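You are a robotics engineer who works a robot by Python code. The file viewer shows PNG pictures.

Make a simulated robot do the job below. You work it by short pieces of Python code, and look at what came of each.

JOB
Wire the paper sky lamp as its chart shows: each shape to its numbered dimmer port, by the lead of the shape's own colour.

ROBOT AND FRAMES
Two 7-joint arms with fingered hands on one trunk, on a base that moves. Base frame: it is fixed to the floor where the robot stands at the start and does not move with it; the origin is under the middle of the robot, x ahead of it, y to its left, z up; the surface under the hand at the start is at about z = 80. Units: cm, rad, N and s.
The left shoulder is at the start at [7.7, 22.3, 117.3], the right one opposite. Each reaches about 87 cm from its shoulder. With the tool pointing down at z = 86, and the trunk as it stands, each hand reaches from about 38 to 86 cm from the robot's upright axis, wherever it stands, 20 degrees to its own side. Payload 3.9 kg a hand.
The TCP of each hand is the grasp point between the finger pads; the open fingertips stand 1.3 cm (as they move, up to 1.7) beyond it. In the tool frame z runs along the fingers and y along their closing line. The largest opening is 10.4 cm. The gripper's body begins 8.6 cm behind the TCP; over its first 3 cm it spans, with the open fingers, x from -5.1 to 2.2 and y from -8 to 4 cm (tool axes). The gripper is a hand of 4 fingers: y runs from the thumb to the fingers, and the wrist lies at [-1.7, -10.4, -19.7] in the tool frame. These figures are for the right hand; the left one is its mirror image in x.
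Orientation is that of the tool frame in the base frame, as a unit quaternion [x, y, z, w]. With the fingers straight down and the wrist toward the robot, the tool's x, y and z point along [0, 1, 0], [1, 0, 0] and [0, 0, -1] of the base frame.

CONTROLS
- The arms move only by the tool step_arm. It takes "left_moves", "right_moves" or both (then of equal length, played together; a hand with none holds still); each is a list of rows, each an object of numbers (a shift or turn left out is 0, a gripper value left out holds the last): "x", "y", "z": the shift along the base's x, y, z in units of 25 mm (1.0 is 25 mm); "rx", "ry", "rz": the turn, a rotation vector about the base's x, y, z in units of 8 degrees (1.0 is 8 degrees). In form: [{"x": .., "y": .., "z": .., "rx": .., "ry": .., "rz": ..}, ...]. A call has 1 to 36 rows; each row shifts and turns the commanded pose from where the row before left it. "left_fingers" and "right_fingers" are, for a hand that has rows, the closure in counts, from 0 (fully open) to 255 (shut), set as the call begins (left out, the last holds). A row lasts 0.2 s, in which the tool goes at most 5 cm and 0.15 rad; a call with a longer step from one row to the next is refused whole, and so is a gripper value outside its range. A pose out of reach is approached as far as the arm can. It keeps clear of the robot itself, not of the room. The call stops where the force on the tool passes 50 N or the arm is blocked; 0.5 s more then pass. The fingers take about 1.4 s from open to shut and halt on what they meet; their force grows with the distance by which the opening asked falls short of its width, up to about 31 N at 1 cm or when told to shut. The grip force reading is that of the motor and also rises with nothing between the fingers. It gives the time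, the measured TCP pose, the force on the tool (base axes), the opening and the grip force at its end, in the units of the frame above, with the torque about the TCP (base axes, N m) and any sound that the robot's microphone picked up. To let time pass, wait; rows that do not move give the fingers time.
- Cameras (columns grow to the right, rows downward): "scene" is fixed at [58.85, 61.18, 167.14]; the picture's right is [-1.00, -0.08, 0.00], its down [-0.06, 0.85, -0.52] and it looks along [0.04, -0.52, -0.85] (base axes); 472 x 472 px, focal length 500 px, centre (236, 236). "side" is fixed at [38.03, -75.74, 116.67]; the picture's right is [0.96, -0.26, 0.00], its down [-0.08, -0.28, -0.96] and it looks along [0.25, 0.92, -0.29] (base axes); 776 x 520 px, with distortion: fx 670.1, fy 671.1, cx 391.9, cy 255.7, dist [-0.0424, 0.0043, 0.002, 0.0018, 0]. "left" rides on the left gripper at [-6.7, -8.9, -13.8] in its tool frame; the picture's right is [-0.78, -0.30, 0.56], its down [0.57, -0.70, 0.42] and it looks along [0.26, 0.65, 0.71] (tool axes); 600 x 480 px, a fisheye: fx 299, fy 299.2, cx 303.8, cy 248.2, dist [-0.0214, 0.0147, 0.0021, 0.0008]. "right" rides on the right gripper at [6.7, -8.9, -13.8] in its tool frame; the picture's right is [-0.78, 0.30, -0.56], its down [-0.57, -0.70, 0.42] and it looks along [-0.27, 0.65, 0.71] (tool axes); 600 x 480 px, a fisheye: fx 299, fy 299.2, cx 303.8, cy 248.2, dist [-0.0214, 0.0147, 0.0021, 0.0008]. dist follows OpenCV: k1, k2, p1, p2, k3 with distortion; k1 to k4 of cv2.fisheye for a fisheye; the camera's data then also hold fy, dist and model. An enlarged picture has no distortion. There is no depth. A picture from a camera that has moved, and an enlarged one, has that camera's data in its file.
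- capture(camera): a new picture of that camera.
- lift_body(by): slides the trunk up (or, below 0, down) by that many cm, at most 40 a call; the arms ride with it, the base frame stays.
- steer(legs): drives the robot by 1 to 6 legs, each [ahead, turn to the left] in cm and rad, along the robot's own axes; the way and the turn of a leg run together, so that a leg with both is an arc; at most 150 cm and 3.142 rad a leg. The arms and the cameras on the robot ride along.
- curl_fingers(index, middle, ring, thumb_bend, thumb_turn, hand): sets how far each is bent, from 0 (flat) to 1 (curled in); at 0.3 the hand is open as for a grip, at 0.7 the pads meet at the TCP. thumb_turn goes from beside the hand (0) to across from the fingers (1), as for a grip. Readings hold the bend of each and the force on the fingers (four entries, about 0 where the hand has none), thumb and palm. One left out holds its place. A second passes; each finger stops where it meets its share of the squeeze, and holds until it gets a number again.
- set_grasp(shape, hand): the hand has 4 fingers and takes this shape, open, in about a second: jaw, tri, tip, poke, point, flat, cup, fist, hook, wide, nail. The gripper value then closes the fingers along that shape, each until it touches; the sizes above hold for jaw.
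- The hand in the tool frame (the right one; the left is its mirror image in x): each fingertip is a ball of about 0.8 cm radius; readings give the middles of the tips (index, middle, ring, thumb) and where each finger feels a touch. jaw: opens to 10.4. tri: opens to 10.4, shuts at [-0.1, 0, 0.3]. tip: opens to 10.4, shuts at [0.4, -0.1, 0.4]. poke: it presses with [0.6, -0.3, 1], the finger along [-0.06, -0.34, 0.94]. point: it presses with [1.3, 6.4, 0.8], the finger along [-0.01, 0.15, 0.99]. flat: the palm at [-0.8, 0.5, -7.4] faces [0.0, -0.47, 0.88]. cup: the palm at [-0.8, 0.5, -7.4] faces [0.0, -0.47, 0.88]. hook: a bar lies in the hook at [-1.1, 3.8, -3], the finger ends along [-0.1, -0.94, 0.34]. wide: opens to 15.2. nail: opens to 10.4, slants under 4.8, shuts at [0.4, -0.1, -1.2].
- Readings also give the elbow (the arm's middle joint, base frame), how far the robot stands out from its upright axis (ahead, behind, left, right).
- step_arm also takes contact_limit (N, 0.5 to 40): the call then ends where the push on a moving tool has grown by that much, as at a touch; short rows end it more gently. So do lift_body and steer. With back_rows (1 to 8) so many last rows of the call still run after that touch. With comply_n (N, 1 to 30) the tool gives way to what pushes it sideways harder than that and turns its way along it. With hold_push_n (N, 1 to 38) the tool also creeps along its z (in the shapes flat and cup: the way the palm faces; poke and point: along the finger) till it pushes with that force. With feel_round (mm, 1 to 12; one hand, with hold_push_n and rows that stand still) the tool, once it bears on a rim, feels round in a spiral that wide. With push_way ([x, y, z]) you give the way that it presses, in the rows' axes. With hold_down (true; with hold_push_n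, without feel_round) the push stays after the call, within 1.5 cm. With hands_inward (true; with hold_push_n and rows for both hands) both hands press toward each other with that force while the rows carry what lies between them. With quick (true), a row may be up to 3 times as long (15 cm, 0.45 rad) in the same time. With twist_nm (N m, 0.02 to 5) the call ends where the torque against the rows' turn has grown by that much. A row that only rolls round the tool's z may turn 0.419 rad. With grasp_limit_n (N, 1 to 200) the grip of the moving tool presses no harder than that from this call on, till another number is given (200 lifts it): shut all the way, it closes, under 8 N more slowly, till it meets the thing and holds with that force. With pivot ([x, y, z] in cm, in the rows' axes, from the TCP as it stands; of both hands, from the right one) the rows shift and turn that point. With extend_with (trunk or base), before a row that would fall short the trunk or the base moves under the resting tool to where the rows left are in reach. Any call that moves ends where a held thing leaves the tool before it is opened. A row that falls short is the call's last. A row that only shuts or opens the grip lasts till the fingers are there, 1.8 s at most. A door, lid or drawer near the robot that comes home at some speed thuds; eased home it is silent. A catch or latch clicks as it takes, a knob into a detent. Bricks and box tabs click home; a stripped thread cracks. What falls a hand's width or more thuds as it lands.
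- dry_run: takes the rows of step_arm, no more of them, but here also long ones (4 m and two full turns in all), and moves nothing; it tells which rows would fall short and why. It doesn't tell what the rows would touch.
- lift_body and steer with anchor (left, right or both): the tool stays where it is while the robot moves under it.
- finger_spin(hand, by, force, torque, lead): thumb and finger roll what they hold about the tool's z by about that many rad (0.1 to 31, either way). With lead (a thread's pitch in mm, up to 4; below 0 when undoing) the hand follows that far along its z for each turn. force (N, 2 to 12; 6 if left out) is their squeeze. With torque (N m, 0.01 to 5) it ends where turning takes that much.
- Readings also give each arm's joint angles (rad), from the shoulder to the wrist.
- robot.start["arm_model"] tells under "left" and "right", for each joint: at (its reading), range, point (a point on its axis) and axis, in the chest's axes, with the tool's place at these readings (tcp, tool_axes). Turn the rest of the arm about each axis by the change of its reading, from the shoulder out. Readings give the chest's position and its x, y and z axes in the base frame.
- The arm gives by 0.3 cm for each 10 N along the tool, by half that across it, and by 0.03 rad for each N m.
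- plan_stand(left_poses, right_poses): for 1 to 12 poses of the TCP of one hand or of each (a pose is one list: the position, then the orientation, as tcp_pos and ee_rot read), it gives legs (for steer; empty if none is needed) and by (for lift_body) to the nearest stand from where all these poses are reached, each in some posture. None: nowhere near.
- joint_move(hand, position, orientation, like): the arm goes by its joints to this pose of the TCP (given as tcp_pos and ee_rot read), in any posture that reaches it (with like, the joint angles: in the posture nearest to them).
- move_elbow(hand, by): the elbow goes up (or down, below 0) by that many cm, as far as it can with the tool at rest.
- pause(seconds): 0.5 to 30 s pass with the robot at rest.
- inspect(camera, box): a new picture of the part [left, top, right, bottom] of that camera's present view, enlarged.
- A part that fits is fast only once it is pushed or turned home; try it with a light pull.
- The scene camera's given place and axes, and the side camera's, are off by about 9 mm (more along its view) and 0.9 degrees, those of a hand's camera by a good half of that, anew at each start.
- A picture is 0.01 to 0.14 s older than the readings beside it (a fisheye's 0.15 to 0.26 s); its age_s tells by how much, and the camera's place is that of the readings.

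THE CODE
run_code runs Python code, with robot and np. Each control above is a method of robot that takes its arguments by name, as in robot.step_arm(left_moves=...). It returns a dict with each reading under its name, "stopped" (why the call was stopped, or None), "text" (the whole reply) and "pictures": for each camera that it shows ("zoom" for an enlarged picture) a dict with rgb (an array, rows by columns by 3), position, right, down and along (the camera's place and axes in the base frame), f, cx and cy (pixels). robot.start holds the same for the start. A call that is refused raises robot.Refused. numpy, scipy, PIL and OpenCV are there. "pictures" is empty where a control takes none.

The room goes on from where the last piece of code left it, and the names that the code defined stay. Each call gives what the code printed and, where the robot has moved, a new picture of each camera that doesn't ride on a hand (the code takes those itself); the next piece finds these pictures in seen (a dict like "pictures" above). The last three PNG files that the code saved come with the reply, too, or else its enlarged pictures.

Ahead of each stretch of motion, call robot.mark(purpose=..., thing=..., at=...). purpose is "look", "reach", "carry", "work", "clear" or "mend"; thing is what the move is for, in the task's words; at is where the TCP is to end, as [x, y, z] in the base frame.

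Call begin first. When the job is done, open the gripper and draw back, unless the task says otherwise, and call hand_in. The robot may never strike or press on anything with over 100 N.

Request:
begin()

```text
The code runs in /workdir/runs/start0.
time_s: 0.0
left_tcp_pos: [51.2, 32.49, 106.22]
left_ee_rot: [0.707, 0.707, 0.0, 0.0]
left_wrist_force: [0.0, -0.5, 0.2]
left_wrist_torque: [0.02, -0.02, -0.02]
left_gripper_width: 10.37
left_grip_force: 0.0
left_shape: jaw
left_bend: [0.3, 0.3, 0.3, 0.3, 0.98]
left_finger forces: [0.0, 0.0, 0.1, 0.1, 0.0, 0.0]
left_fingertips: [[-1.23, 5.91, 0.29], [1.14, 6.01, 0.31], [3.47, 5.95, 0.03], [0.05, -6.12, 0.08]]
left_joint angles: [0.337, 0.794, 0.145, 2.278, 0.792, -1.859, 0.489]
left_elbow: [18.81, 42.53, 99.73]
right_tcp_pos: [49.32, -17.78, 102.8]
right_ee_rot: [0.707, 0.707, 0.0, 0.0]
right_wrist_force: [-0.1, -0.3, -0.3]
right_wrist_torque: [-0.04, -0.04, -0.01]
right_gripper_width: 10.37
right_grip_force: 0.0
right_shape: jaw
right_bend: [0.3, 0.3, 0.3, 0.3, 0.98]
right_finger forces: [0.0, 0.1, 0.0, 0.0, 0.0, 0.0]
right_fingertips: [[1.2, 5.81, 0.31], [-1.12, 6.03, 0.35], [-3.52, 5.9, -0.03], [-0.01, -6.04, 0.14]]
right_joint angles: [0.438, 0.517, -0.278, 2.393, 0.401, -2.0, 0.702]
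right_elbow: [22.66, -34.75, 95.99]
trunk travel left (down, up): [-62.5, 31.5]
robot x, y, heading: [0.07, 0.15, 0.0]
stands out: [58.9, 23.5, 50.4, 42.0]
chest position: [-0.05, 0.02, 117.22]
chest axes: [[1.0, 0.0, -0.0002], [0.0, 1.0, -0.0001], [0.0002, 0.0001, 1.0]]
at 0 s; pictures: scene, side
```

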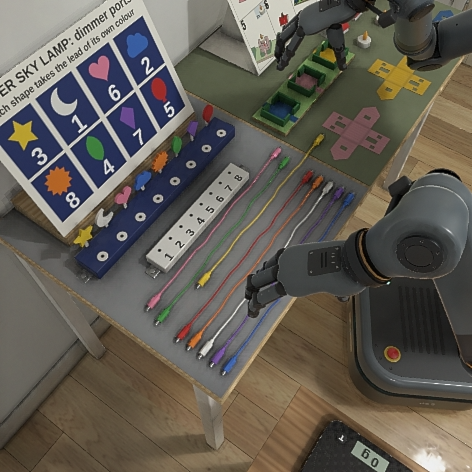

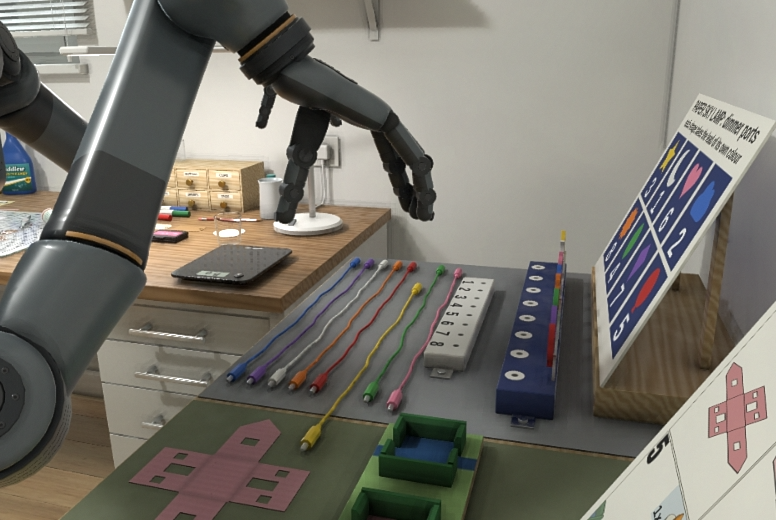

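```python
import numpy as np
from PIL import Image
print(robot.start.keys())
for k,v in robot.start['pictures'].items():
    print(k,{a:b for a,b in v.items() if a!='rgb'})
def save(p,name):
    Image.fromarray(np.asarray(p['rgb']).astype(np.uint8)).save(name)
r=robot.inspect(camera='scene',box=[0,0,236,236]); save(r['pictures']['zoom'],'a.png')
print({a:b for a,b in r['pictures']['zoom'].items() if a!='rgb'}, r['pictures']['zoom']['rgb'].shape)
r=robot.inspect(camera='scene',box=[60,90,260,290]); save(r['pictures']['zoom'],'b.png')
r=robot.inspect(camera='scene',box=[120,120,380,380]); save(r['pictures']['zoom'],'c.png')
print(robot.start['arm_model'])
```

```text
dict_keys(['stopped', 'text', 'time_s', 'left_tcp_pos', 'left_ee_rot', 'left_wrist_force', 'left_wrist_torque', 'left_gripper_width', 'left_grip_force', 'left_shape', 'left_bend', 'left_finger forces', 'left_fingertips', 'left_joint angles', 'left_elbow', 'right_tcp_pos', 'right_ee_rot', 'right_wrist_force', 'right_wrist_torque', 'right_gripper_width', 'right_grip_force', 'right_shape', 'right_bend', 'right_finger forces', 'right_fingertips', 'right_joint angles', 'right_elbow', 'trunk travel left (down, up)', 'robot x, y, heading', 'stands out', 'chest position', 'chest axes', 'pictures', 'arm_model'])
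scene {'position': array([ 58.85,  61.18, 167.14]), 'right': array([-0.9972, -0.0753,  0.    ]), 'down': array([-0.0643,  0.8522, -0.5193]), 'along': array([ 0.0391, -0.5178, -0.8546]), 'f': 500.0, 'cx': 236.0, 'cy': 236.0, 'age_s': 0.02}
right {'position': array([ 40.54, -11.14, 116.65]), 'right': array([ 0.2963, -0.7761,  0.5566]), 'down': array([-0.7015, -0.5724, -0.4247]), 'along': array([ 0.6482, -0.2646, -0.7141]), 'f': 299.0, 'cx': 303.8, 'cy': 248.2, 'fy': 299.2, 'dist': array([-0.0214,  0.0147,  0.0021,  0.0008]), 'model': 'fisheye', 'age_s': 0.226}
left {'position': array([ 42.32,  25.62, 120.02]), 'right': array([-0.2945, -0.7769, -0.5565]), 'down': array([-0.7023,  0.5709, -0.4253]), 'along': array([ 0.6481,  0.2655, -0.7137]), 'f': 299.0, 'cx': 303.8, 'cy': 248.2, 'fy': 299.2, 'dist': array([-0.0214,  0.0147,  0.0021,  0.0008]), 'model': 'fisheye', 'age_s': 0.174}
side {'position': array([ 38.03, -75.74, 116.67]), 'right': array([ 0.9647, -0.2635,  0.    ]), 'down': array([-0.0757, -0.2771, -0.9579]), 'along': array([ 0.2524,  0.924 , -0.2873]), 'f': 670.1, 'cx': 391.9, 'cy': 255.7, 'fy': 671.1, 'dist': array([-0.0424,  0.0043,  0.002 ,  0.0018,  0.    ]), 'model': 'radial', 'age_s': 0.052}
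{'position': array([ 58.85,  61.18, 167.14]), 'right': array([-0.9972, -0.0753,  0.    ]), 'down': array([-0.0643,  0.8522, -0.5193]), 'along': array([ 0.0391, -0.5178, -0.8546]), 'f': 1000.0, 'cx': 472.0, 'cy': 472.0, 'age_s': 0.02} (472, 472, 3)
{'left': {'at': [0.33615, 0.7943, 0.14399, 2.27765, 0.7922, -1.85947, 0.48834], 'range': [[-1.15192, 2.96706], [-0.40143, 2.56563], [-2.56563, 2.56563], [0.03491, 2.51327], [-2.86234, 2.86234], [-2.00713, 2.00713], [-3.00197, 3.00197]], 'point': [[6.98, 15.35, 0.01], [7.66, 22.26, 0.12], [10.18, 28.33, -5.55], [18.78, 42.49, -17.56], [26.7, 39.18, -10.21], [40.7, 34.19, 8.61], [44.02, 34.19, 4.22]], 'axis': [[0.0, -0.9553, -0.2956], [0.944, -0.0975, 0.3153], [-0.2905, -0.6989, 0.6536], [0.2905, -0.7152, -0.6356], [-0.5047, 0.4499, -0.7368], [-0.3747, -0.8831, -0.2825], [-0.6019, -0.0001, 0.7986]], 'slides': [False, False, False, False, False, False, False], 'tcp': [51.15, 32.51, -11.04], 'tool_axes': [[0.0, 1.0, 0.0001], [1.0, 0.0, 0.0001], [0.0001, 0.0001, -1.0]]}, 'right': {'at': [0.43878, 0.51574, -0.27786, 2.39372, 0.40212, -1.99927, 0.70162], 'range': [[-1.15192, 2.96706], [-0.40143, 2.56563], [-2.56563, 2.56563], [0.03491, 2.51327], [-2.86234, 2.86234], [-2.00713, 2.00713], [-3.00197, 3.00197]], 'point': [[6.98, -15.36, 0.01], [7.85, -22.25, 0.19], [11.46, -26.3, -6.59], [22.53, -34.65, -21.63], [28.65, -28.4, -14.46], [38.88, -19.5, 5.31], [42.19, -19.5, 0.92]], 'axis': [[0.0, -0.9554, 0.2955], [-0.9052, -0.1255, -0.4061], [0.4151, -0.4658, -0.7814], [0.1607, -0.8079, 0.567], [0.3046, 0.587, 0.7501], [0.5154, -0.7639, 0.3885], [0.602, 0.0001, -0.7985]], 'slides': [False, False, False, False, False, False, False], 'tcp': [49.33, -17.82, -14.34], 'tool_axes': [[0.0, 1.0, 0.0001], [1.0, 0.0, 0.0002], [0.0002, 0.0001, -1.0]]}}
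at 0 s; pictures: a.png, b.png, c.png
```

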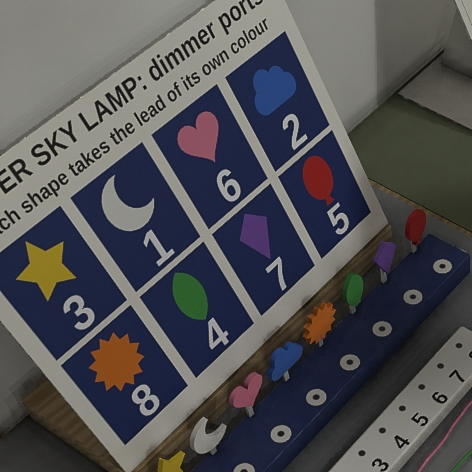

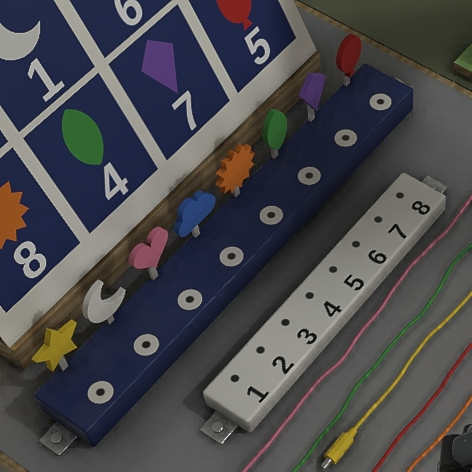

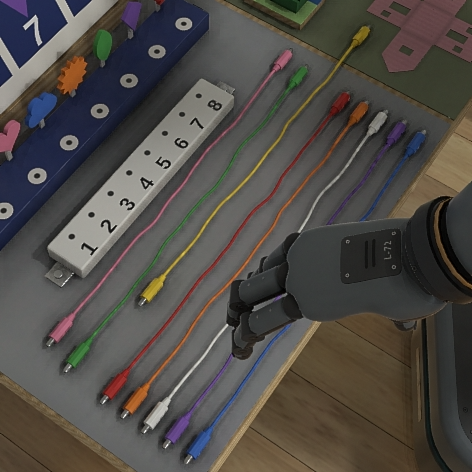

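```python
P0={}
for c in ['left','right','side','scene']:
    P0[c]=robot.capture(camera=c)['pictures'][c]
save(P0['left'],'a.png'); save(P0['right'],'b.png')
r=robot.inspect(camera='side',box=[210,230,610,470]); save(r['pictures']['zoom'],'c.png')
```

```text
at 0 s; pictures: a.png, b.png, c.png
```

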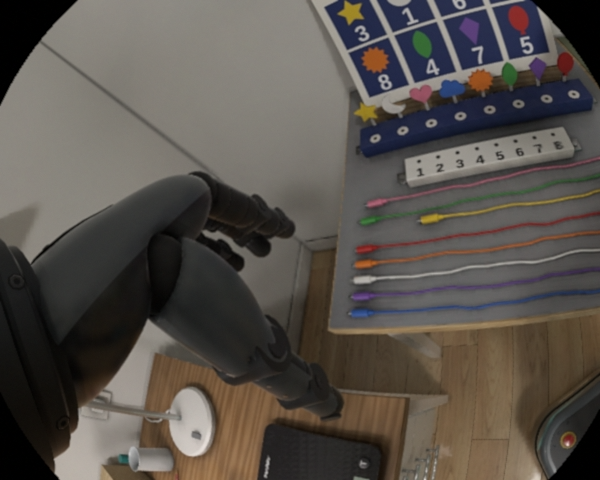

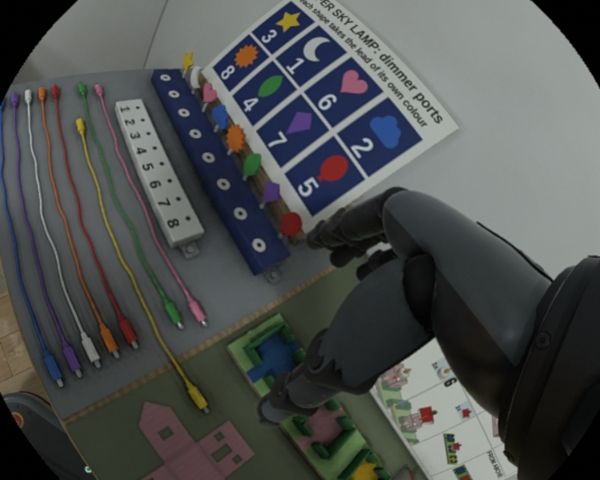

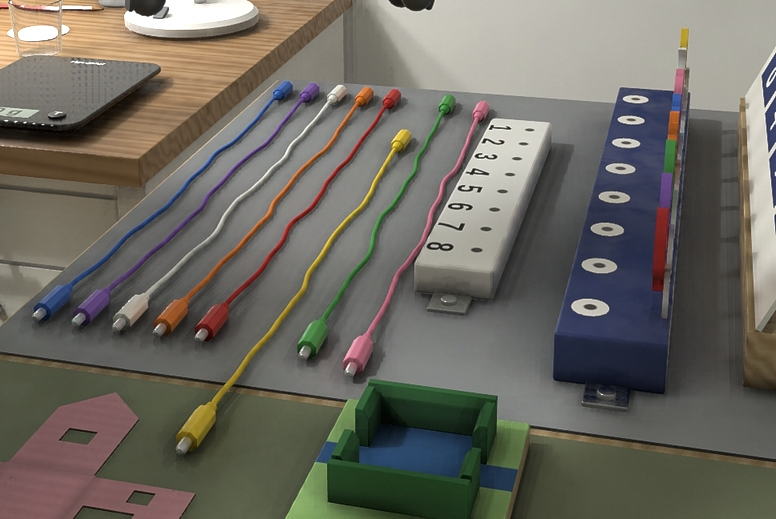

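```python
Z={}
def zoom(cam,box,name=None):
    p=robot.inspect(camera=cam,box=box)['pictures']['zoom']
    if name: save(p,name)
    return p
Z['s1']=zoom('side',[280,370,420,460],'a.png')
Z['r1']=zoom('right',[40,280,220,424],'b.png')
Z['l1']=zoom('left',[335,180,485,330],'c.png')
for k in Z: print(k,{a:b for a,b in Z[k].items() if a!='rgb'},Z[k]['rgb'].shape)
```

```text
s1 {'position': array([ 38.03, -75.74, 116.67]), 'right': array([ 0.9647, -0.2635,  0.    ]), 'down': array([-0.0757, -0.2771, -0.9579]), 'along': array([ 0.2524,  0.924 , -0.2873]), 'f': 3697.7, 'cx': 620.9, 'cy': -620.3, 'age_s': 0.052} (519, 776, 3)
r1 {'position': array([ 40.54, -11.14, 116.65]), 'right': array([ 0.2963, -0.7761,  0.5566]), 'down': array([-0.7015, -0.5724, -0.4247]), 'along': array([ 0.6482, -0.2646, -0.7141]), 'f': 500.0, 'cx': 744.6, 'cy': 24.4, 'age_s': 0.226} (600, 600, 3)
l1 {'position': array([ 42.32,  25.62, 120.02]), 'right': array([-0.2945, -0.7769, -0.5565]), 'down': array([-0.7023,  0.5709, -0.4253]), 'along': array([ 0.6481,  0.2655, -0.7137]), 'f': 973.9, 'cx': -102.0, 'cy': 272.2, 'age_s': 0.174} (600, 600, 3)
at 0 s; pictures: a.png, b.png, c.png
```

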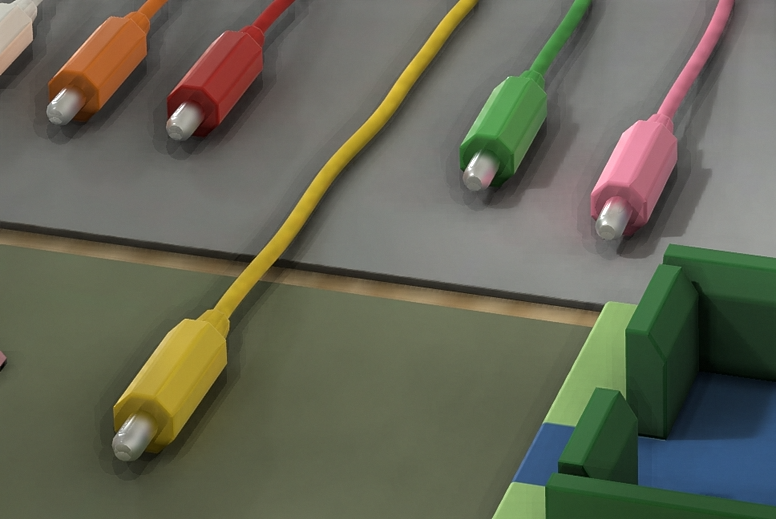

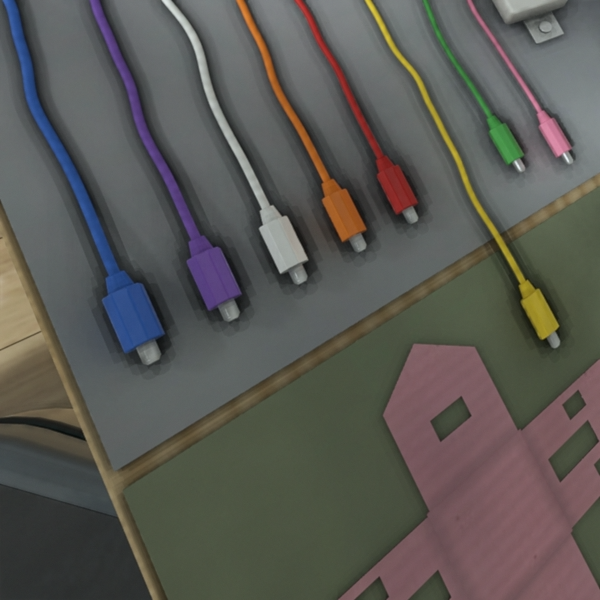

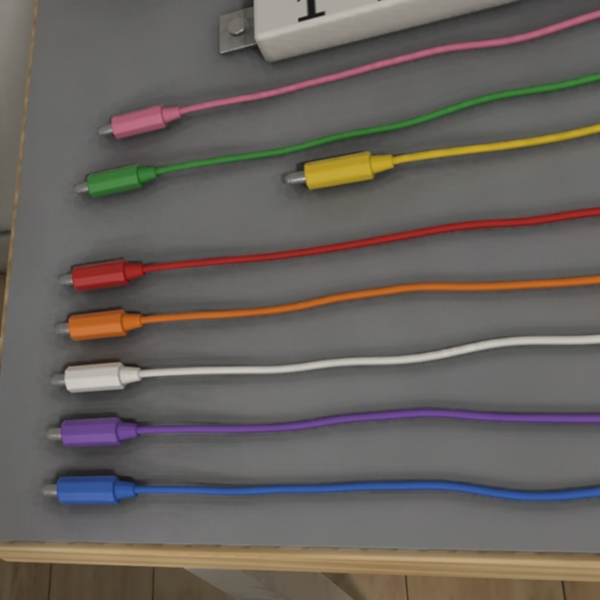

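```python
Z['sideB']=zoom('side',[410,250,590,430],'a.png')
Z['rightB']=zoom('right',[100,60,310,270],'b.png')
Z['leftB']=zoom('left',[350,20,600,240],'c.png')
for k in ['sideB','rightB','leftB']: print(k,{a:b for a,b in Z[k].items() if a in('f','cx','cy')},Z[k]['rgb'].shape)
```

```text
sideB {'f': 1928.7, 'cx': 75.9, 'cy': 16.7} (519, 776, 3)
rightB {'f': 591.1, 'cx': 585.6, 'cy': 544.2} (600, 600, 3)
leftB {'f': 283.4, 'cx': -8.1, 'cy': 607.7} (600, 600, 3)
at 0 s; pictures: a.png, b.png, c.png
```

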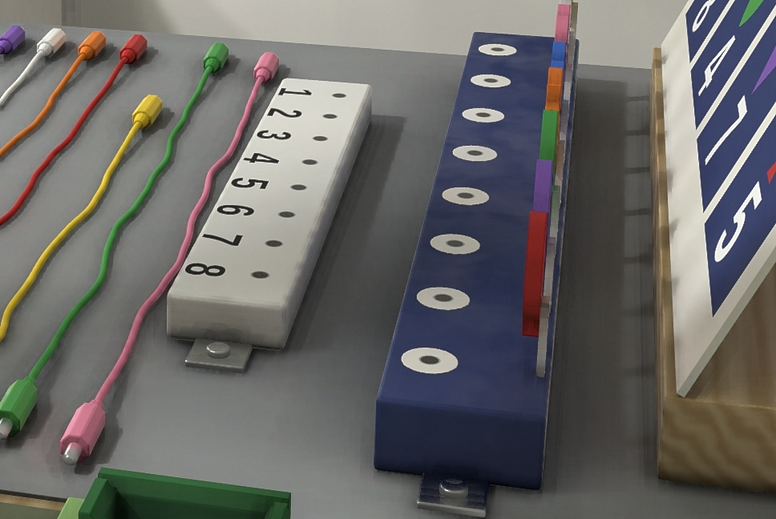

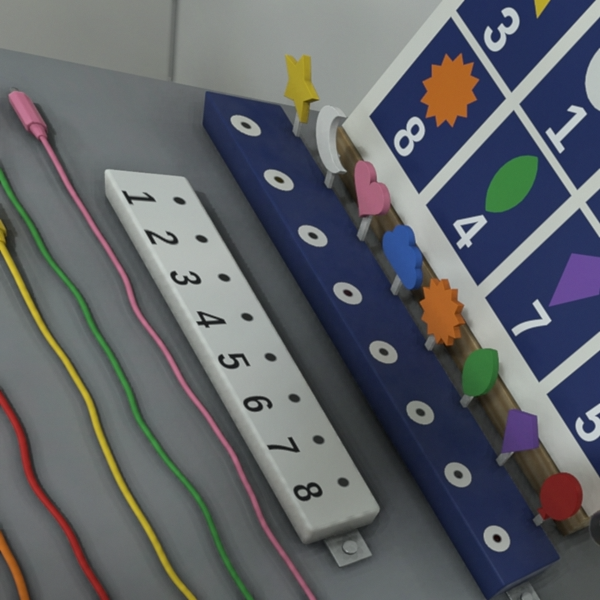

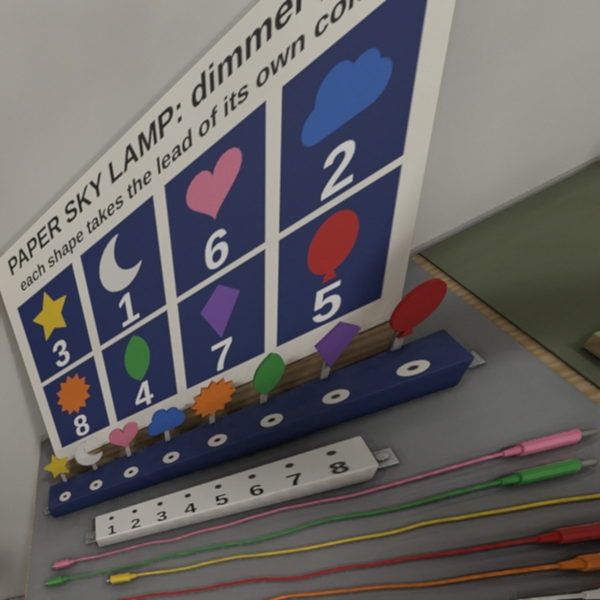

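```python
import cv2
from scipy.spatial.transform import Rotation as Rot
from scipy.optimize import least_squares
np.set_printoptions(precision=3,suppress=True,linewidth=160)
def camR(p):
    M=np.array([p['right'],p['down'],p['along']],float).T
    u,s,vt=np.linalg.svd(M); return u@vt
def to_norm(p,uv):
    uv=np.asarray(uv,float).reshape(-1,1,2)
    K=np.array([[p['f'],0,p['cx']],[0,p.get('fy',p['f']),p['cy']],[0,0,1]])
    m=p.get('model')
    if m=='fisheye': n=cv2.fisheye.undistortPoints(uv,K,np.asarray(p['dist'],float))
    elif m=='radial': n=cv2.undistortPoints(uv,K,np.asarray(p['dist'],float))
    else: n=cv2.undistortPoints(uv,K,np.zeros(5))
    return n.reshape(-1,2)
def cam_dir(p,uv):
    n=to_norm(p,uv); d=np.c_[n,np.ones(len(n))]
    return d/np.linalg.norm(d,axis=1)[:,None]
def pix_of_dir(p,d):
    d=np.atleast_2d(d).astype(float)
    m=p.get('model'); fy=p.get('fy',p['f'])
    if m=='fisheye':
        r=np.hypot(d[:,0],d[:,1]); th=np.arctan2(r,d[:,2]); k=p['dist']
        td=th*(1+k[0]*th**2+k[1]*th**4+k[2]*th**6+k[3]*th**8)
        x=d[:,0]/np.maximum(r,1e-9)*td; y=d[:,1]/np.maximum(r,1e-9)*td
    else:
        x=d[:,0]/d[:,2]; y=d[:,1]/d[:,2]
        if m=='radial':
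            k=p['dist']; r2=x*x+y*y; g=1+k[0]*r2+k[1]*r2**2+k[4]*r2**3
            x,y=x*g+2*k[2]*x*y+k[3]*(r2+2*x*x), y*g+k[2]*(r2+2*y*y)+2*k[3]*x*y
    return np.c_[p['f']*x+p['cx'],fy*y+p['cy']]
def proj0(p,X):
    return pix_of_dir(p,(np.atleast_2d(X)-p['position'])@camR(p))
def ray0(p,uv):
    return np.asarray(p['position'],float),(camR(p)@cam_dir(p,uv).T).T[0]
def tri(rays):
    A=np.zeros((3,3));b=np.zeros(3)
    for o,d in rays:
        M=np.eye(3)-np.outer(d,d);A+=M;b+=M@o
    X=np.linalg.solve(A,b)
    return X,[float(np.linalg.norm(np.cross(X-o,d))) for o,d in rays]
sceneB=zoom('scene',[60,90,260,290])
obs={}
lamp_sc=[(99,392),(146,345),(190,299),(231,256),(271,215),(309,175),(345,138),(380,101)]
dim_sc=[(234,378),(260,350),(285,322),(309,295),(333,269),(356,244),(378,219),(400,195)]
lamp_sd=[(497,49),(490,80),(483,115),(474,153),(465,196),(455,243),(443,298),(429,360)]
dim_sd=[(339,96),(330,116),(320,138),(310,162),(299,187),(287,214),(274,243),(260,275)]
lamp_r=[(245,125),(278,180),(312,236),(347,293),(383,352),(420,413),(457,475),(496,539)]
dim_r=[(179,200),(202,239),(224,277),(247,317),(270,357),(294,398),(318,439),(343,482)]
lamp_l=[(65,496),(96,485),(131,472),(171,457),(217,440),(271,421),(336,397),(413,368)]
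dim_l=[(111,517),(135,510),(161,503),(189,495),(219,486),(253,476),(290,465),(332,453)]
for nm,L in (('L',[lamp_sc,lamp_sd,lamp_r,lamp_l]),('D',[dim_sc,dim_sd,dim_r,dim_l])):
    for i in range(8):
        rays=[ray0(p,l[i]) for p,l in zip([sceneB,Z['sideB'],Z['rightB'],Z['leftB']],L)]
        X,e=tri(rays); print(nm,i+1,X,np.round(e,2))
        for c,p,l in zip(['scene','side','right','left'],[sceneB,Z['sideB'],Z['rightB'],Z['leftB']],L):
            obs[(nm+str(i+1),c)]=cam_dir(p,l[i])[0]
```

```text
L 1 [87.523 16.94  83.102] [0.49 0.94 1.46 0.21]
L 2 [84.629 12.108 83.076] [0.44 0.97 1.39 0.15]
L 3 [81.772  7.24  83.085] [0.44 0.93 1.33 0.12]
L 4 [78.93   2.42  83.114] [0.49 0.89 1.27 0.09]
L 5 [76.077 -2.408 83.118] [0.51 0.86 1.21 0.1 ]
L 6 [73.198 -7.242 83.14 ] [0.57 0.9  1.17 0.06]
L 7 [ 70.318 -12.044  83.161] [0.69 0.85 1.11 0.19]
L 8 [ 67.442 -16.859  83.252] [0.74 0.78 1.08 0.2 ]
D 1 [76.951 14.222 82.266] [0.5  0.87 1.37 0.19]
D 2 [75.188 11.237 82.269] [0.51 0.93 1.33 0.1 ]
D 3 [73.411  8.296 82.289] [0.56 0.93 1.25 0.04]
D 4 [71.675  5.342 82.273] [0.61 0.93 1.22 0.09]
D 5 [69.934  2.435 82.301] [0.6  0.91 1.2  0.09]
D 6 [68.185 -0.497 82.317] [0.64 0.91 1.16 0.14]
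D 7 [66.459 -3.402 82.356] [0.67 0.86 1.12 0.16]
D 8 [64.7   -6.342 82.353] [0.7  0.85 1.08 0.19]
at 0 s; pictures: 016_zoom.png
```

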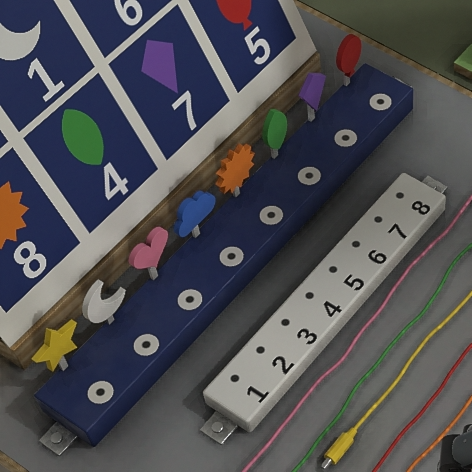

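```python
from scipy import ndimage as ndi
def zoom_dir(cam,d,half):
    p=P0[cam]; uv=pix_of_dir(p,d)[0]
    H,W=p['rgb'].shape[:2]
    box=[uv[0]-half,uv[1]-half,uv[0]+half,uv[1]+half]
    box=[max(0,int(round(box[0]))),max(0,int(round(box[1]))),min(W,int(round(box[2]))),min(H,int(round(box[3])))]
    return zoom(cam,box)
def dark_centroid(z,uv,rad):
    g=z['rgb'].astype(float).mean(2)
    g=ndi.gaussian_filter(g,0.8)
    yy,xx=np.mgrid[:g.shape[0],:g.shape[1]]
    near=np.hypot(xx-uv[0],yy-uv[1])<rad
    gg=np.where(near,g,999); j,i=np.unravel_index(np.argmin(gg),g.shape)
    lo=g[j,i]; hi=np.percentile(g[np.hypot(xx-i,yy-j)<rad*2.5],90)
    m=g<(lo+hi)/2
    lab,n=ndi.label(m); mm=lab==lab[j,i]
    return np.array([xx[mm].mean(),yy[mm].mean()]),mm.sum(),mm
tiles=[]
obs2={}
for c in ['scene','side','right','left']:
    row=[]
    for nm in 'LD':
        for i in range(8):
            k=nm+str(i+1)
            z=zoom_dir(c,obs[(k,c)],20)
            uv=pix_of_dir(z,obs[(k,c)])[0]
            sc=z['rgb'].shape[0]/40
            cc,n,mm=dark_centroid(z,uv,sc*0.8)
            obs2[(k,c)]=cam_dir(z,cc)[0]
            im=z['rgb'].copy(); cv2.circle(im,(int(round(cc[0])),int(round(cc[1]))),3,(255,0,0),-1)
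            t=cv2.getRectSubPix(im,(200,200),(float(uv[0]),float(uv[1])))
            row.append(cv2.resize(t,(100,100),interpolation=cv2.INTER_AREA))
            if i in(0,7): print(c,k,cc-uv,n,z['f'])
    tiles.append(np.hstack(row[:8]));tiles.append(np.hstack(row[8:]))
Image.fromarray(np.vstack(tiles)).save('a.png')
```

```text
scene L1 [7.042 0.438] 1183 5900.2
scene L8 [2.18  3.266] 743 5900.2
scene D1 [4.144 1.8  ] 1180 5900.2
scene D8 [-0.548  2.161] 911 5900.2
side L1 [2.311 1.737] 765 8697.2
side L8 [2.684 0.503] 2387 8679.1
side D1 [ 0.743 -2.953] 895 8715.4
side D8 [ 0.324 -0.571] 1810 8715.4
right L1 [2.964 0.54 ] 610 2238.2
right L8 [ 3.346 -3.549] 773 2238.2
right D1 [0.973 2.007] 918 2238.2
right D8 [ 0.392 -0.13 ] 1130 2238.2
left L1 [-1.791  1.03 ] 462 2238.2
left L8 [-0.659 -0.653] 74 406.0
left D1 [1.184 8.279] 747 2238.2
left D8 [-5.335 -0.526] 945 1495.5
at 0 s; pictures: a.png
```

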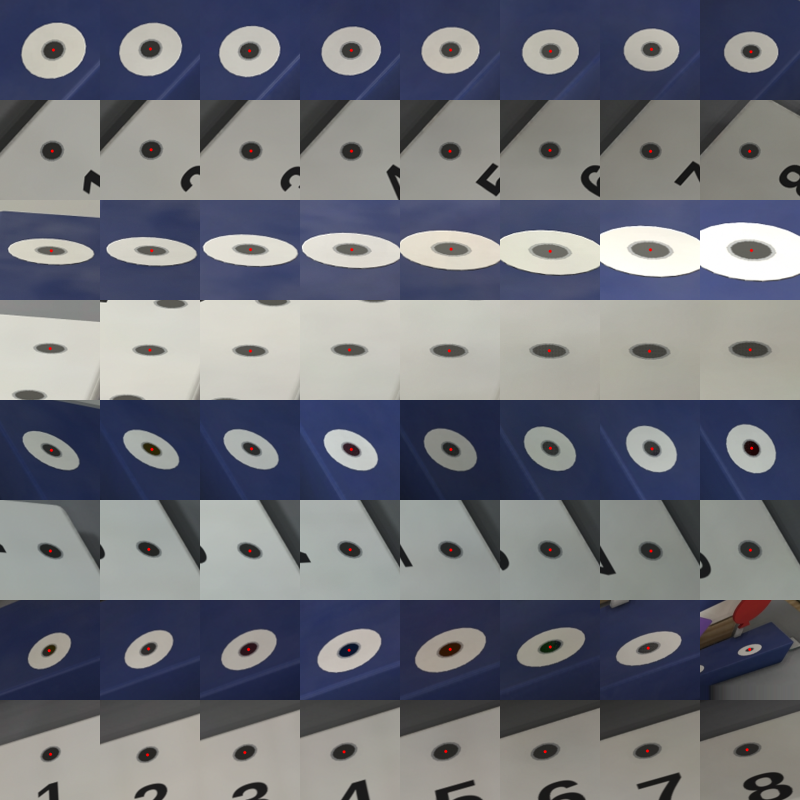

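```python
cols=['pink','green','yellow','red','orange','white','purple','blue']
A_sc=[(61,329),(78,357),(153,289),(114,386),(136,401),(157,415),(177,431),(198,445)]
B_sc=[(283,60),(298,76),(358,38),(341,103),(359,113),(376,124),(396,133),(415,144)]
def on_plane(o,d,z): return o+d*(z-o[2])/d[2]
# rough adjust with sockets only
cams=['scene','side','right','left']
keys=sorted({k for k,c in obs2})
def corr_pose(c,x):
    p=P0[c]; R=camR(p)
    return np.asarray(p['position'])+R@x[:3], R@Rot.from_rotvec(x[3:]).as_matrix()
def ba(obsd,X0,extra=None):
    keys=list(X0)
    def res(v):
        r=[]; cp={c:corr_pose(c,v[6*i:6*i+6]) for i,c in enumerate(cams)}
        X={k:v[24+3*i:27+3*i] for i,k in enumerate(keys)}
        for (k,c),d in obsd.items():
            o,R=cp[c]; q=R.T@(X[k]-o); q/=np.linalg.norm(q)
            r+=list((q-d)/(0.0006 if c in('left','right') else 0.0003))
        for i,c in enumerate(cams):
            s=1 if i<2 else 0.55
            r+=list(v[6*i:6*i+3]/(s*np.array([.5,.5,.8])))+list(v[6*i+3:6*i+6]/(s*0.009))
        if extra: r+=extra(cp,X)
        return np.array(r)
    v0=np.r_[np.zeros(24),np.concatenate([X0[k] for k in keys])]
    s=least_squares(res,v0,loss='soft_l1',f_scale=2)
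    v=s.x
    return {c:v[6*i:6*i+6] for i,c in enumerate(cams)},{k:v[24+3*i:27+3*i] for i,k in enumerate(keys)},s
X0={k:tri([(P0[c]['position'],camR(P0[c])@obs2[(k,c)]) for c in cams])[0] for k in keys}
def flat(cp,X):
    r=[]
    for nm in 'LD':
        zs=np.array([X[nm+str(i+1)][2] for i in range(8)]); r+=list((zs-zs.mean())/0.01)
    return r
CC,XS,s=ba(obs2,X0,flat)
for c in CC: print(c,CC[c][:3],np.degrees(CC[c][3:]))
for k in XS: print(k,XS[k])
print(s.cost,np.abs(s.fun).max())
o,R=corr_pose('scene',CC['scene'])
PL={}
for e,L in (('A',A_sc),('B',B_sc)):
    for c,uv in zip(cols,L):
        uv=120+np.array(uv)*260/472
        PL[c+e]=on_plane(o,R@cam_dir(P0['scene'],uv)[0],80.7); print(c+e,PL[c+e])
PZ={}
rows=[]
for c in cams:
    o,R=corr_pose(c,CC[c])
    for e in 'AB':
        row=[]
        for col in cols:
            d=R.T@(PL[col+e]-o); uv=pix_of_dir(P0[c],d)[0]; H,W=P0[c]['rgb'].shape[:2]
            if 3<uv[0]<W-3 and 3<uv[1]<H-3:
                z=zoom_dir(c,d,26); PZ[(col+e,c)]=z
                im=z['rgb'].copy(); q=pix_of_dir(z,d)[0]; cv2.circle(im,(int(q[0]),int(q[1])),4,(0,0,0),-1)
                row.append(cv2.resize(im,(150,150),interpolation=cv2.INTER_AREA))
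            else: row.append(np.zeros((150,150,3),np.uint8))
        rows.append(np.hstack(row))
Image.fromarray(np.vstack(rows)).save('a.png')
```

```text
scene [ 0.446  0.137 -1.031] [ 0.085  0.37  -0.446]
side [-0.288  0.329 -0.326] [-0.177 -0.295  0.151]
right [ 0.05  -0.517 -0.38 ] [ 0.391 -0.033  0.623]
left [ 0.426 -0.054  0.427] [-0.035  0.074  0.076]
D1 [76.353 14.341 82.481]
D2 [74.635 11.423 82.481]
D3 [72.914  8.503 82.48 ]
D4 [71.197  5.582 82.48 ]
D5 [69.477  2.658 82.48 ]
D6 [67.757 -0.26  82.48 ]
D7 [66.038 -3.183 82.48 ]
D8 [64.318 -6.104 82.48 ]
L1 [86.912 16.997 83.313]
L2 [84.086 12.194 83.313]
L3 [81.257  7.388 83.312]
L4 [78.427  2.581 83.313]
L5 [75.597 -2.228 83.312]
L6 [72.765 -7.038 83.313]
L7 [ 69.934 -11.847  83.313]
L8 [ 67.103 -16.658  83.315]
9.296125905166388 2.198213641990202
pinkA [76.089 24.41  80.7  ]
greenA [73.848 27.344 80.7  ]
yellowA [67.066 19.006 80.7  ]
redA [69.764 30.127 80.7  ]
orangeA [67.37  31.503 80.7  ]
whiteA [65.126 32.762 80.7  ]
purpleA [62.997 34.208 80.7  ]
blueA [60.826 35.424 80.7  ]
pinkB [ 54.394 -14.107  80.7  ]
greenB [ 52.444 -11.684  80.7  ]
yellowB [ 44.985 -18.598  80.7  ]
redB [47.109 -7.905 80.7  ]
orangeB [44.935 -6.563 80.7  ]
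whiteB [42.912 -5.08  80.7  ]
purpleB [40.556 -3.945 80.7  ]
blueB [38.358 -2.522 80.7  ]
at 0 s; pictures: a.png
```

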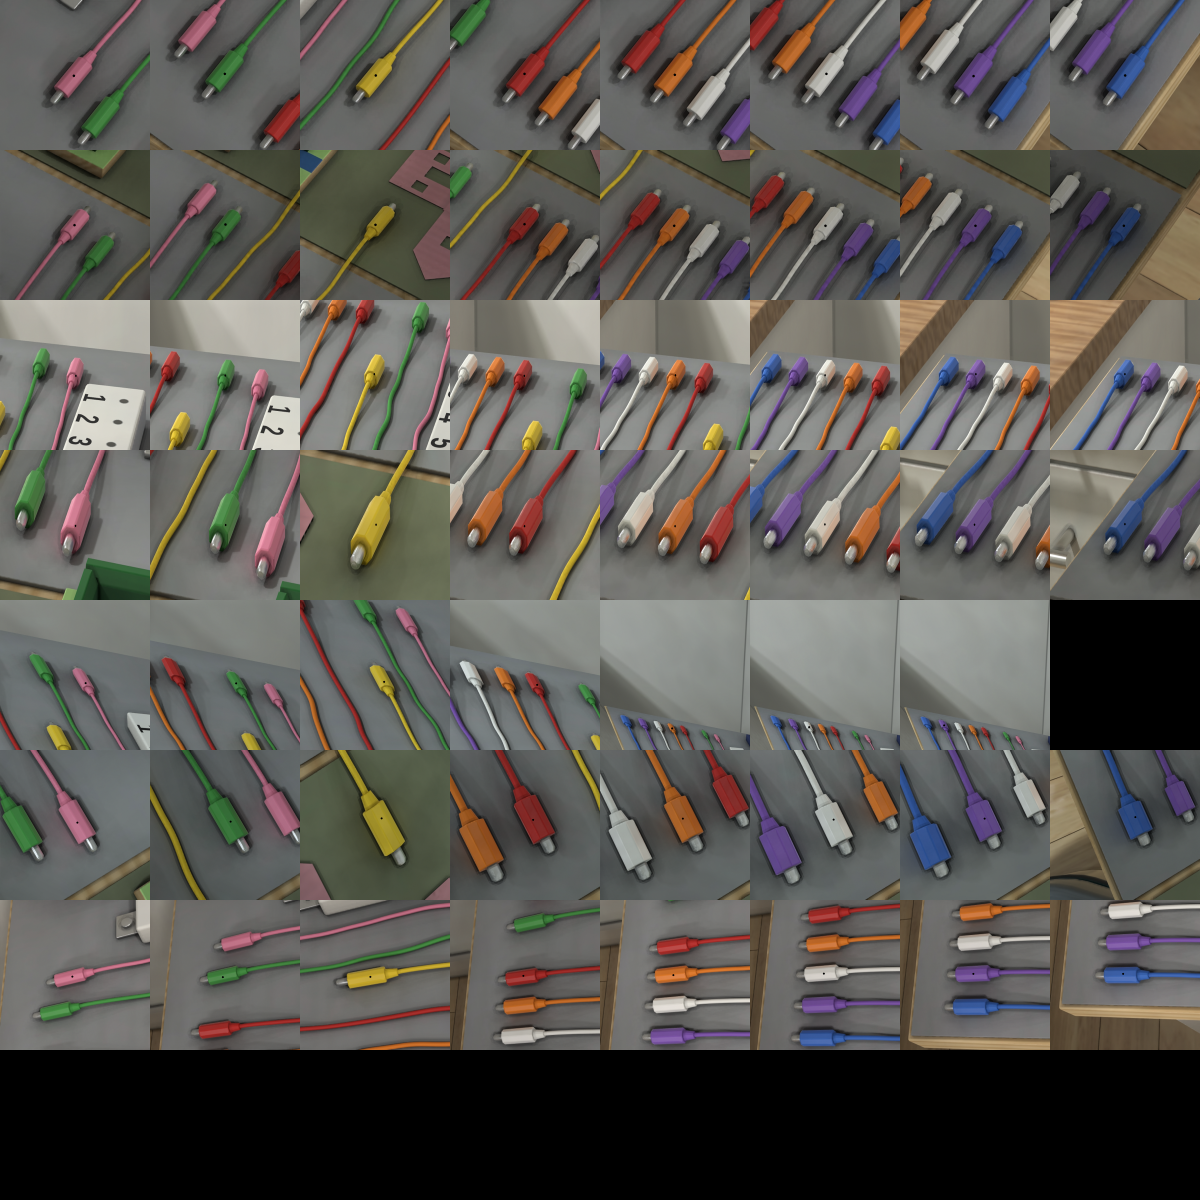

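```python
def cpose(c): return corr_pose(c,CC[c])
def topview(z,o,R,ctr,zplane,half,n=600,ang=0):
    s=np.linspace(-half,half,n); U,V=np.meshgrid(s,s)
    # picture: up = direction ang (base x for 0), left = +y
    ca,sa=np.cos(ang),np.sin(ang)
    a=-V; b=-U
    X=np.stack([ctr[0]+a*ca-b*sa,ctr[1]+a*sa+b*ca,np.full_like(U,zplane)],-1).reshape(-1,3)
    uv=pix_of_dir(z,(X-o)@R).astype(np.float32)
    return cv2.remap(np.ascontiguousarray(z['rgb']),uv[:,0].reshape(n,n),uv[:,1].reshape(n,n),cv2.INTER_CUBIC)
def grid(im,half,step=1):
    im=im.copy(); n=im.shape[0]; ov=im.copy()
    for t in np.arange(-int(half/step),int(half/step)+1)*step:
        p=int(round((t+half)/(2*half)*(n-1)))
        cv2.line(ov,(p,0),(p,n),(0,255,255),1); cv2.line(ov,(0,p),(n,p),(0,255,255),1)
    return cv2.addWeighted(im,0.7,ov,0.3,0)
ang=np.arctan2(*(XS['D1']-XS['D8'])[[1,0]]); print(np.degrees(ang))
ims=[]
for k,c in [('purpleB','right'),('yellowB','right'),('redA','scene'),('pinkA','scene')]:
    o,R=cpose(c); ims.append(grid(topview(PZ[(k,c)],o,R,PL[k],80.7,3,500,ang),3))
Image.fromarray(np.vstack([np.hstack(ims[:2]),np.hstack(ims[2:])])).save('a.png')
big=zoom('scene',[0,60,400,460])
o,R=cpose('scene')
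im=grid(topview(big,o,R,[65,5],80.3,40,1000,0),40,5); Image.fromarray(im).save('b.png')
z=zoom('side',[520,225,600,425],'c.png'); Z['sideC']=z
```

```text
59.515788372312755
at 0 s; pictures: a.png, b.png, c.png
```

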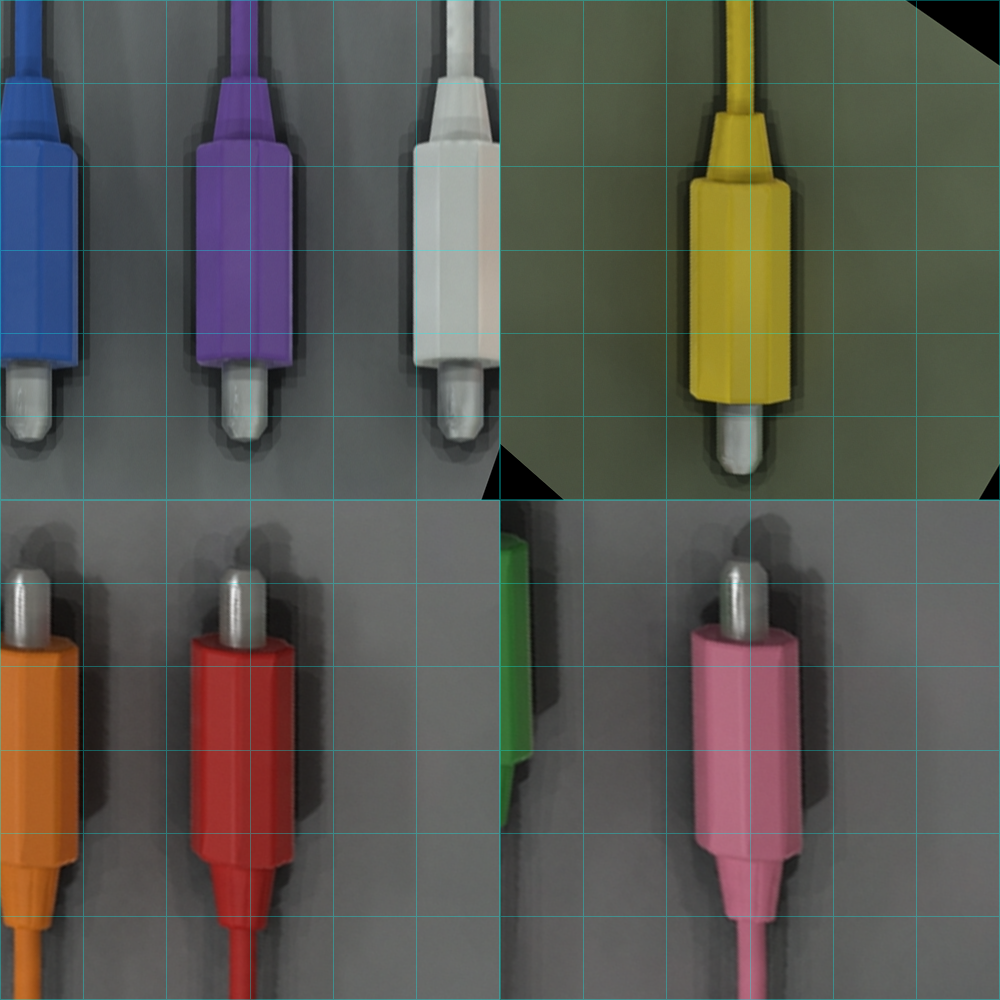

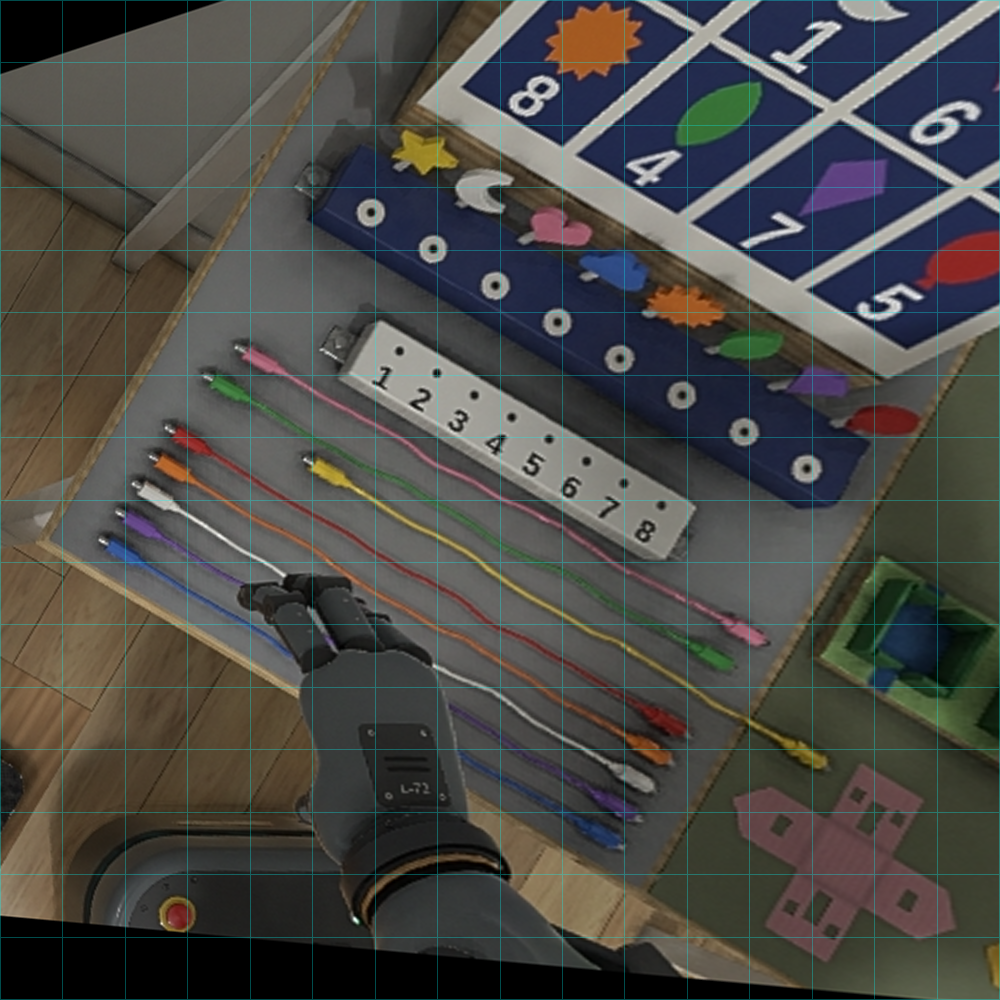

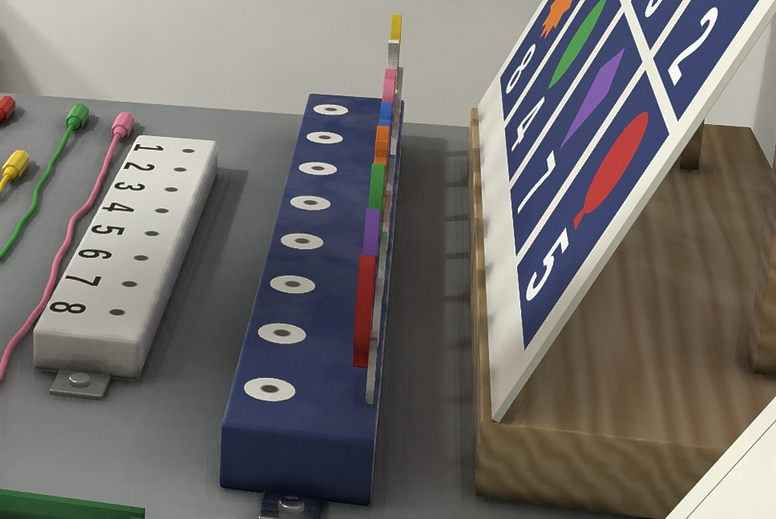

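```python
Z['hs']=zoom('side',[190,0,490,240],'a.png')
Z['hsc']=zoom('scene',[250,0,430,180],'b.png')
Z['base']=zoom('scene',[200,200,472,472],'c.png')
print(robot.start['text'])
```

```text
time_s: 0.0
left_tcp_pos: [51.2, 32.49, 106.22]
left_ee_rot: [0.707, 0.707, 0.0, 0.0]
left_wrist_force: [0.0, -0.5, 0.2]
left_wrist_torque: [0.02, -0.02, -0.02]
left_gripper_width: 10.37
left_grip_force: 0.0
left_shape: jaw
left_bend: [0.3, 0.3, 0.3, 0.3, 0.98]
left_finger forces: [0.0, 0.0, 0.1, 0.1, 0.0, 0.0]
left_fingertips: [[-1.23, 5.91, 0.29], [1.14, 6.01, 0.31], [3.47, 5.95, 0.03], [0.05, -6.12, 0.08]]
left_joint angles: [0.337, 0.794, 0.145, 2.278, 0.792, -1.859, 0.489]
left_elbow: [18.81, 42.53, 99.73]
right_tcp_pos: [49.32, -17.78, 102.8]
right_ee_rot: [0.707, 0.707, 0.0, 0.0]
right_wrist_force: [-0.1, -0.3, -0.3]
right_wrist_torque: [-0.04, -0.04, -0.01]
right_gripper_width: 10.37
right_grip_force: 0.0
right_shape: jaw
right_bend: [0.3, 0.3, 0.3, 0.3, 0.98]
right_finger forces: [0.0, 0.1, 0.0, 0.0, 0.0, 0.0]
right_fingertips: [[1.2, 5.81, 0.31], [-1.12, 6.03, 0.35], [-3.52, 5.9, -0.03], [-0.01, -6.04, 0.14]]
right_joint angles: [0.438, 0.517, -0.278, 2.393, 0.401, -2.0, 0.702]
right_elbow: [22.66, -34.75, 95.99]
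trunk travel left (down, up): [-62.5, 31.5]
robot x, y, heading: [0.07, 0.15, 0.0]
stands out: [58.9, 23.5, 50.4, 42.0]
chest position: [-0.05, 0.02, 117.22]
chest axes: [[1.0, 0.0, -0.0002], [0.0, 1.0, -0.0001], [0.0002, 0.0001, 1.0]]
at 0 s; pictures: a.png, b.png, c.png
```

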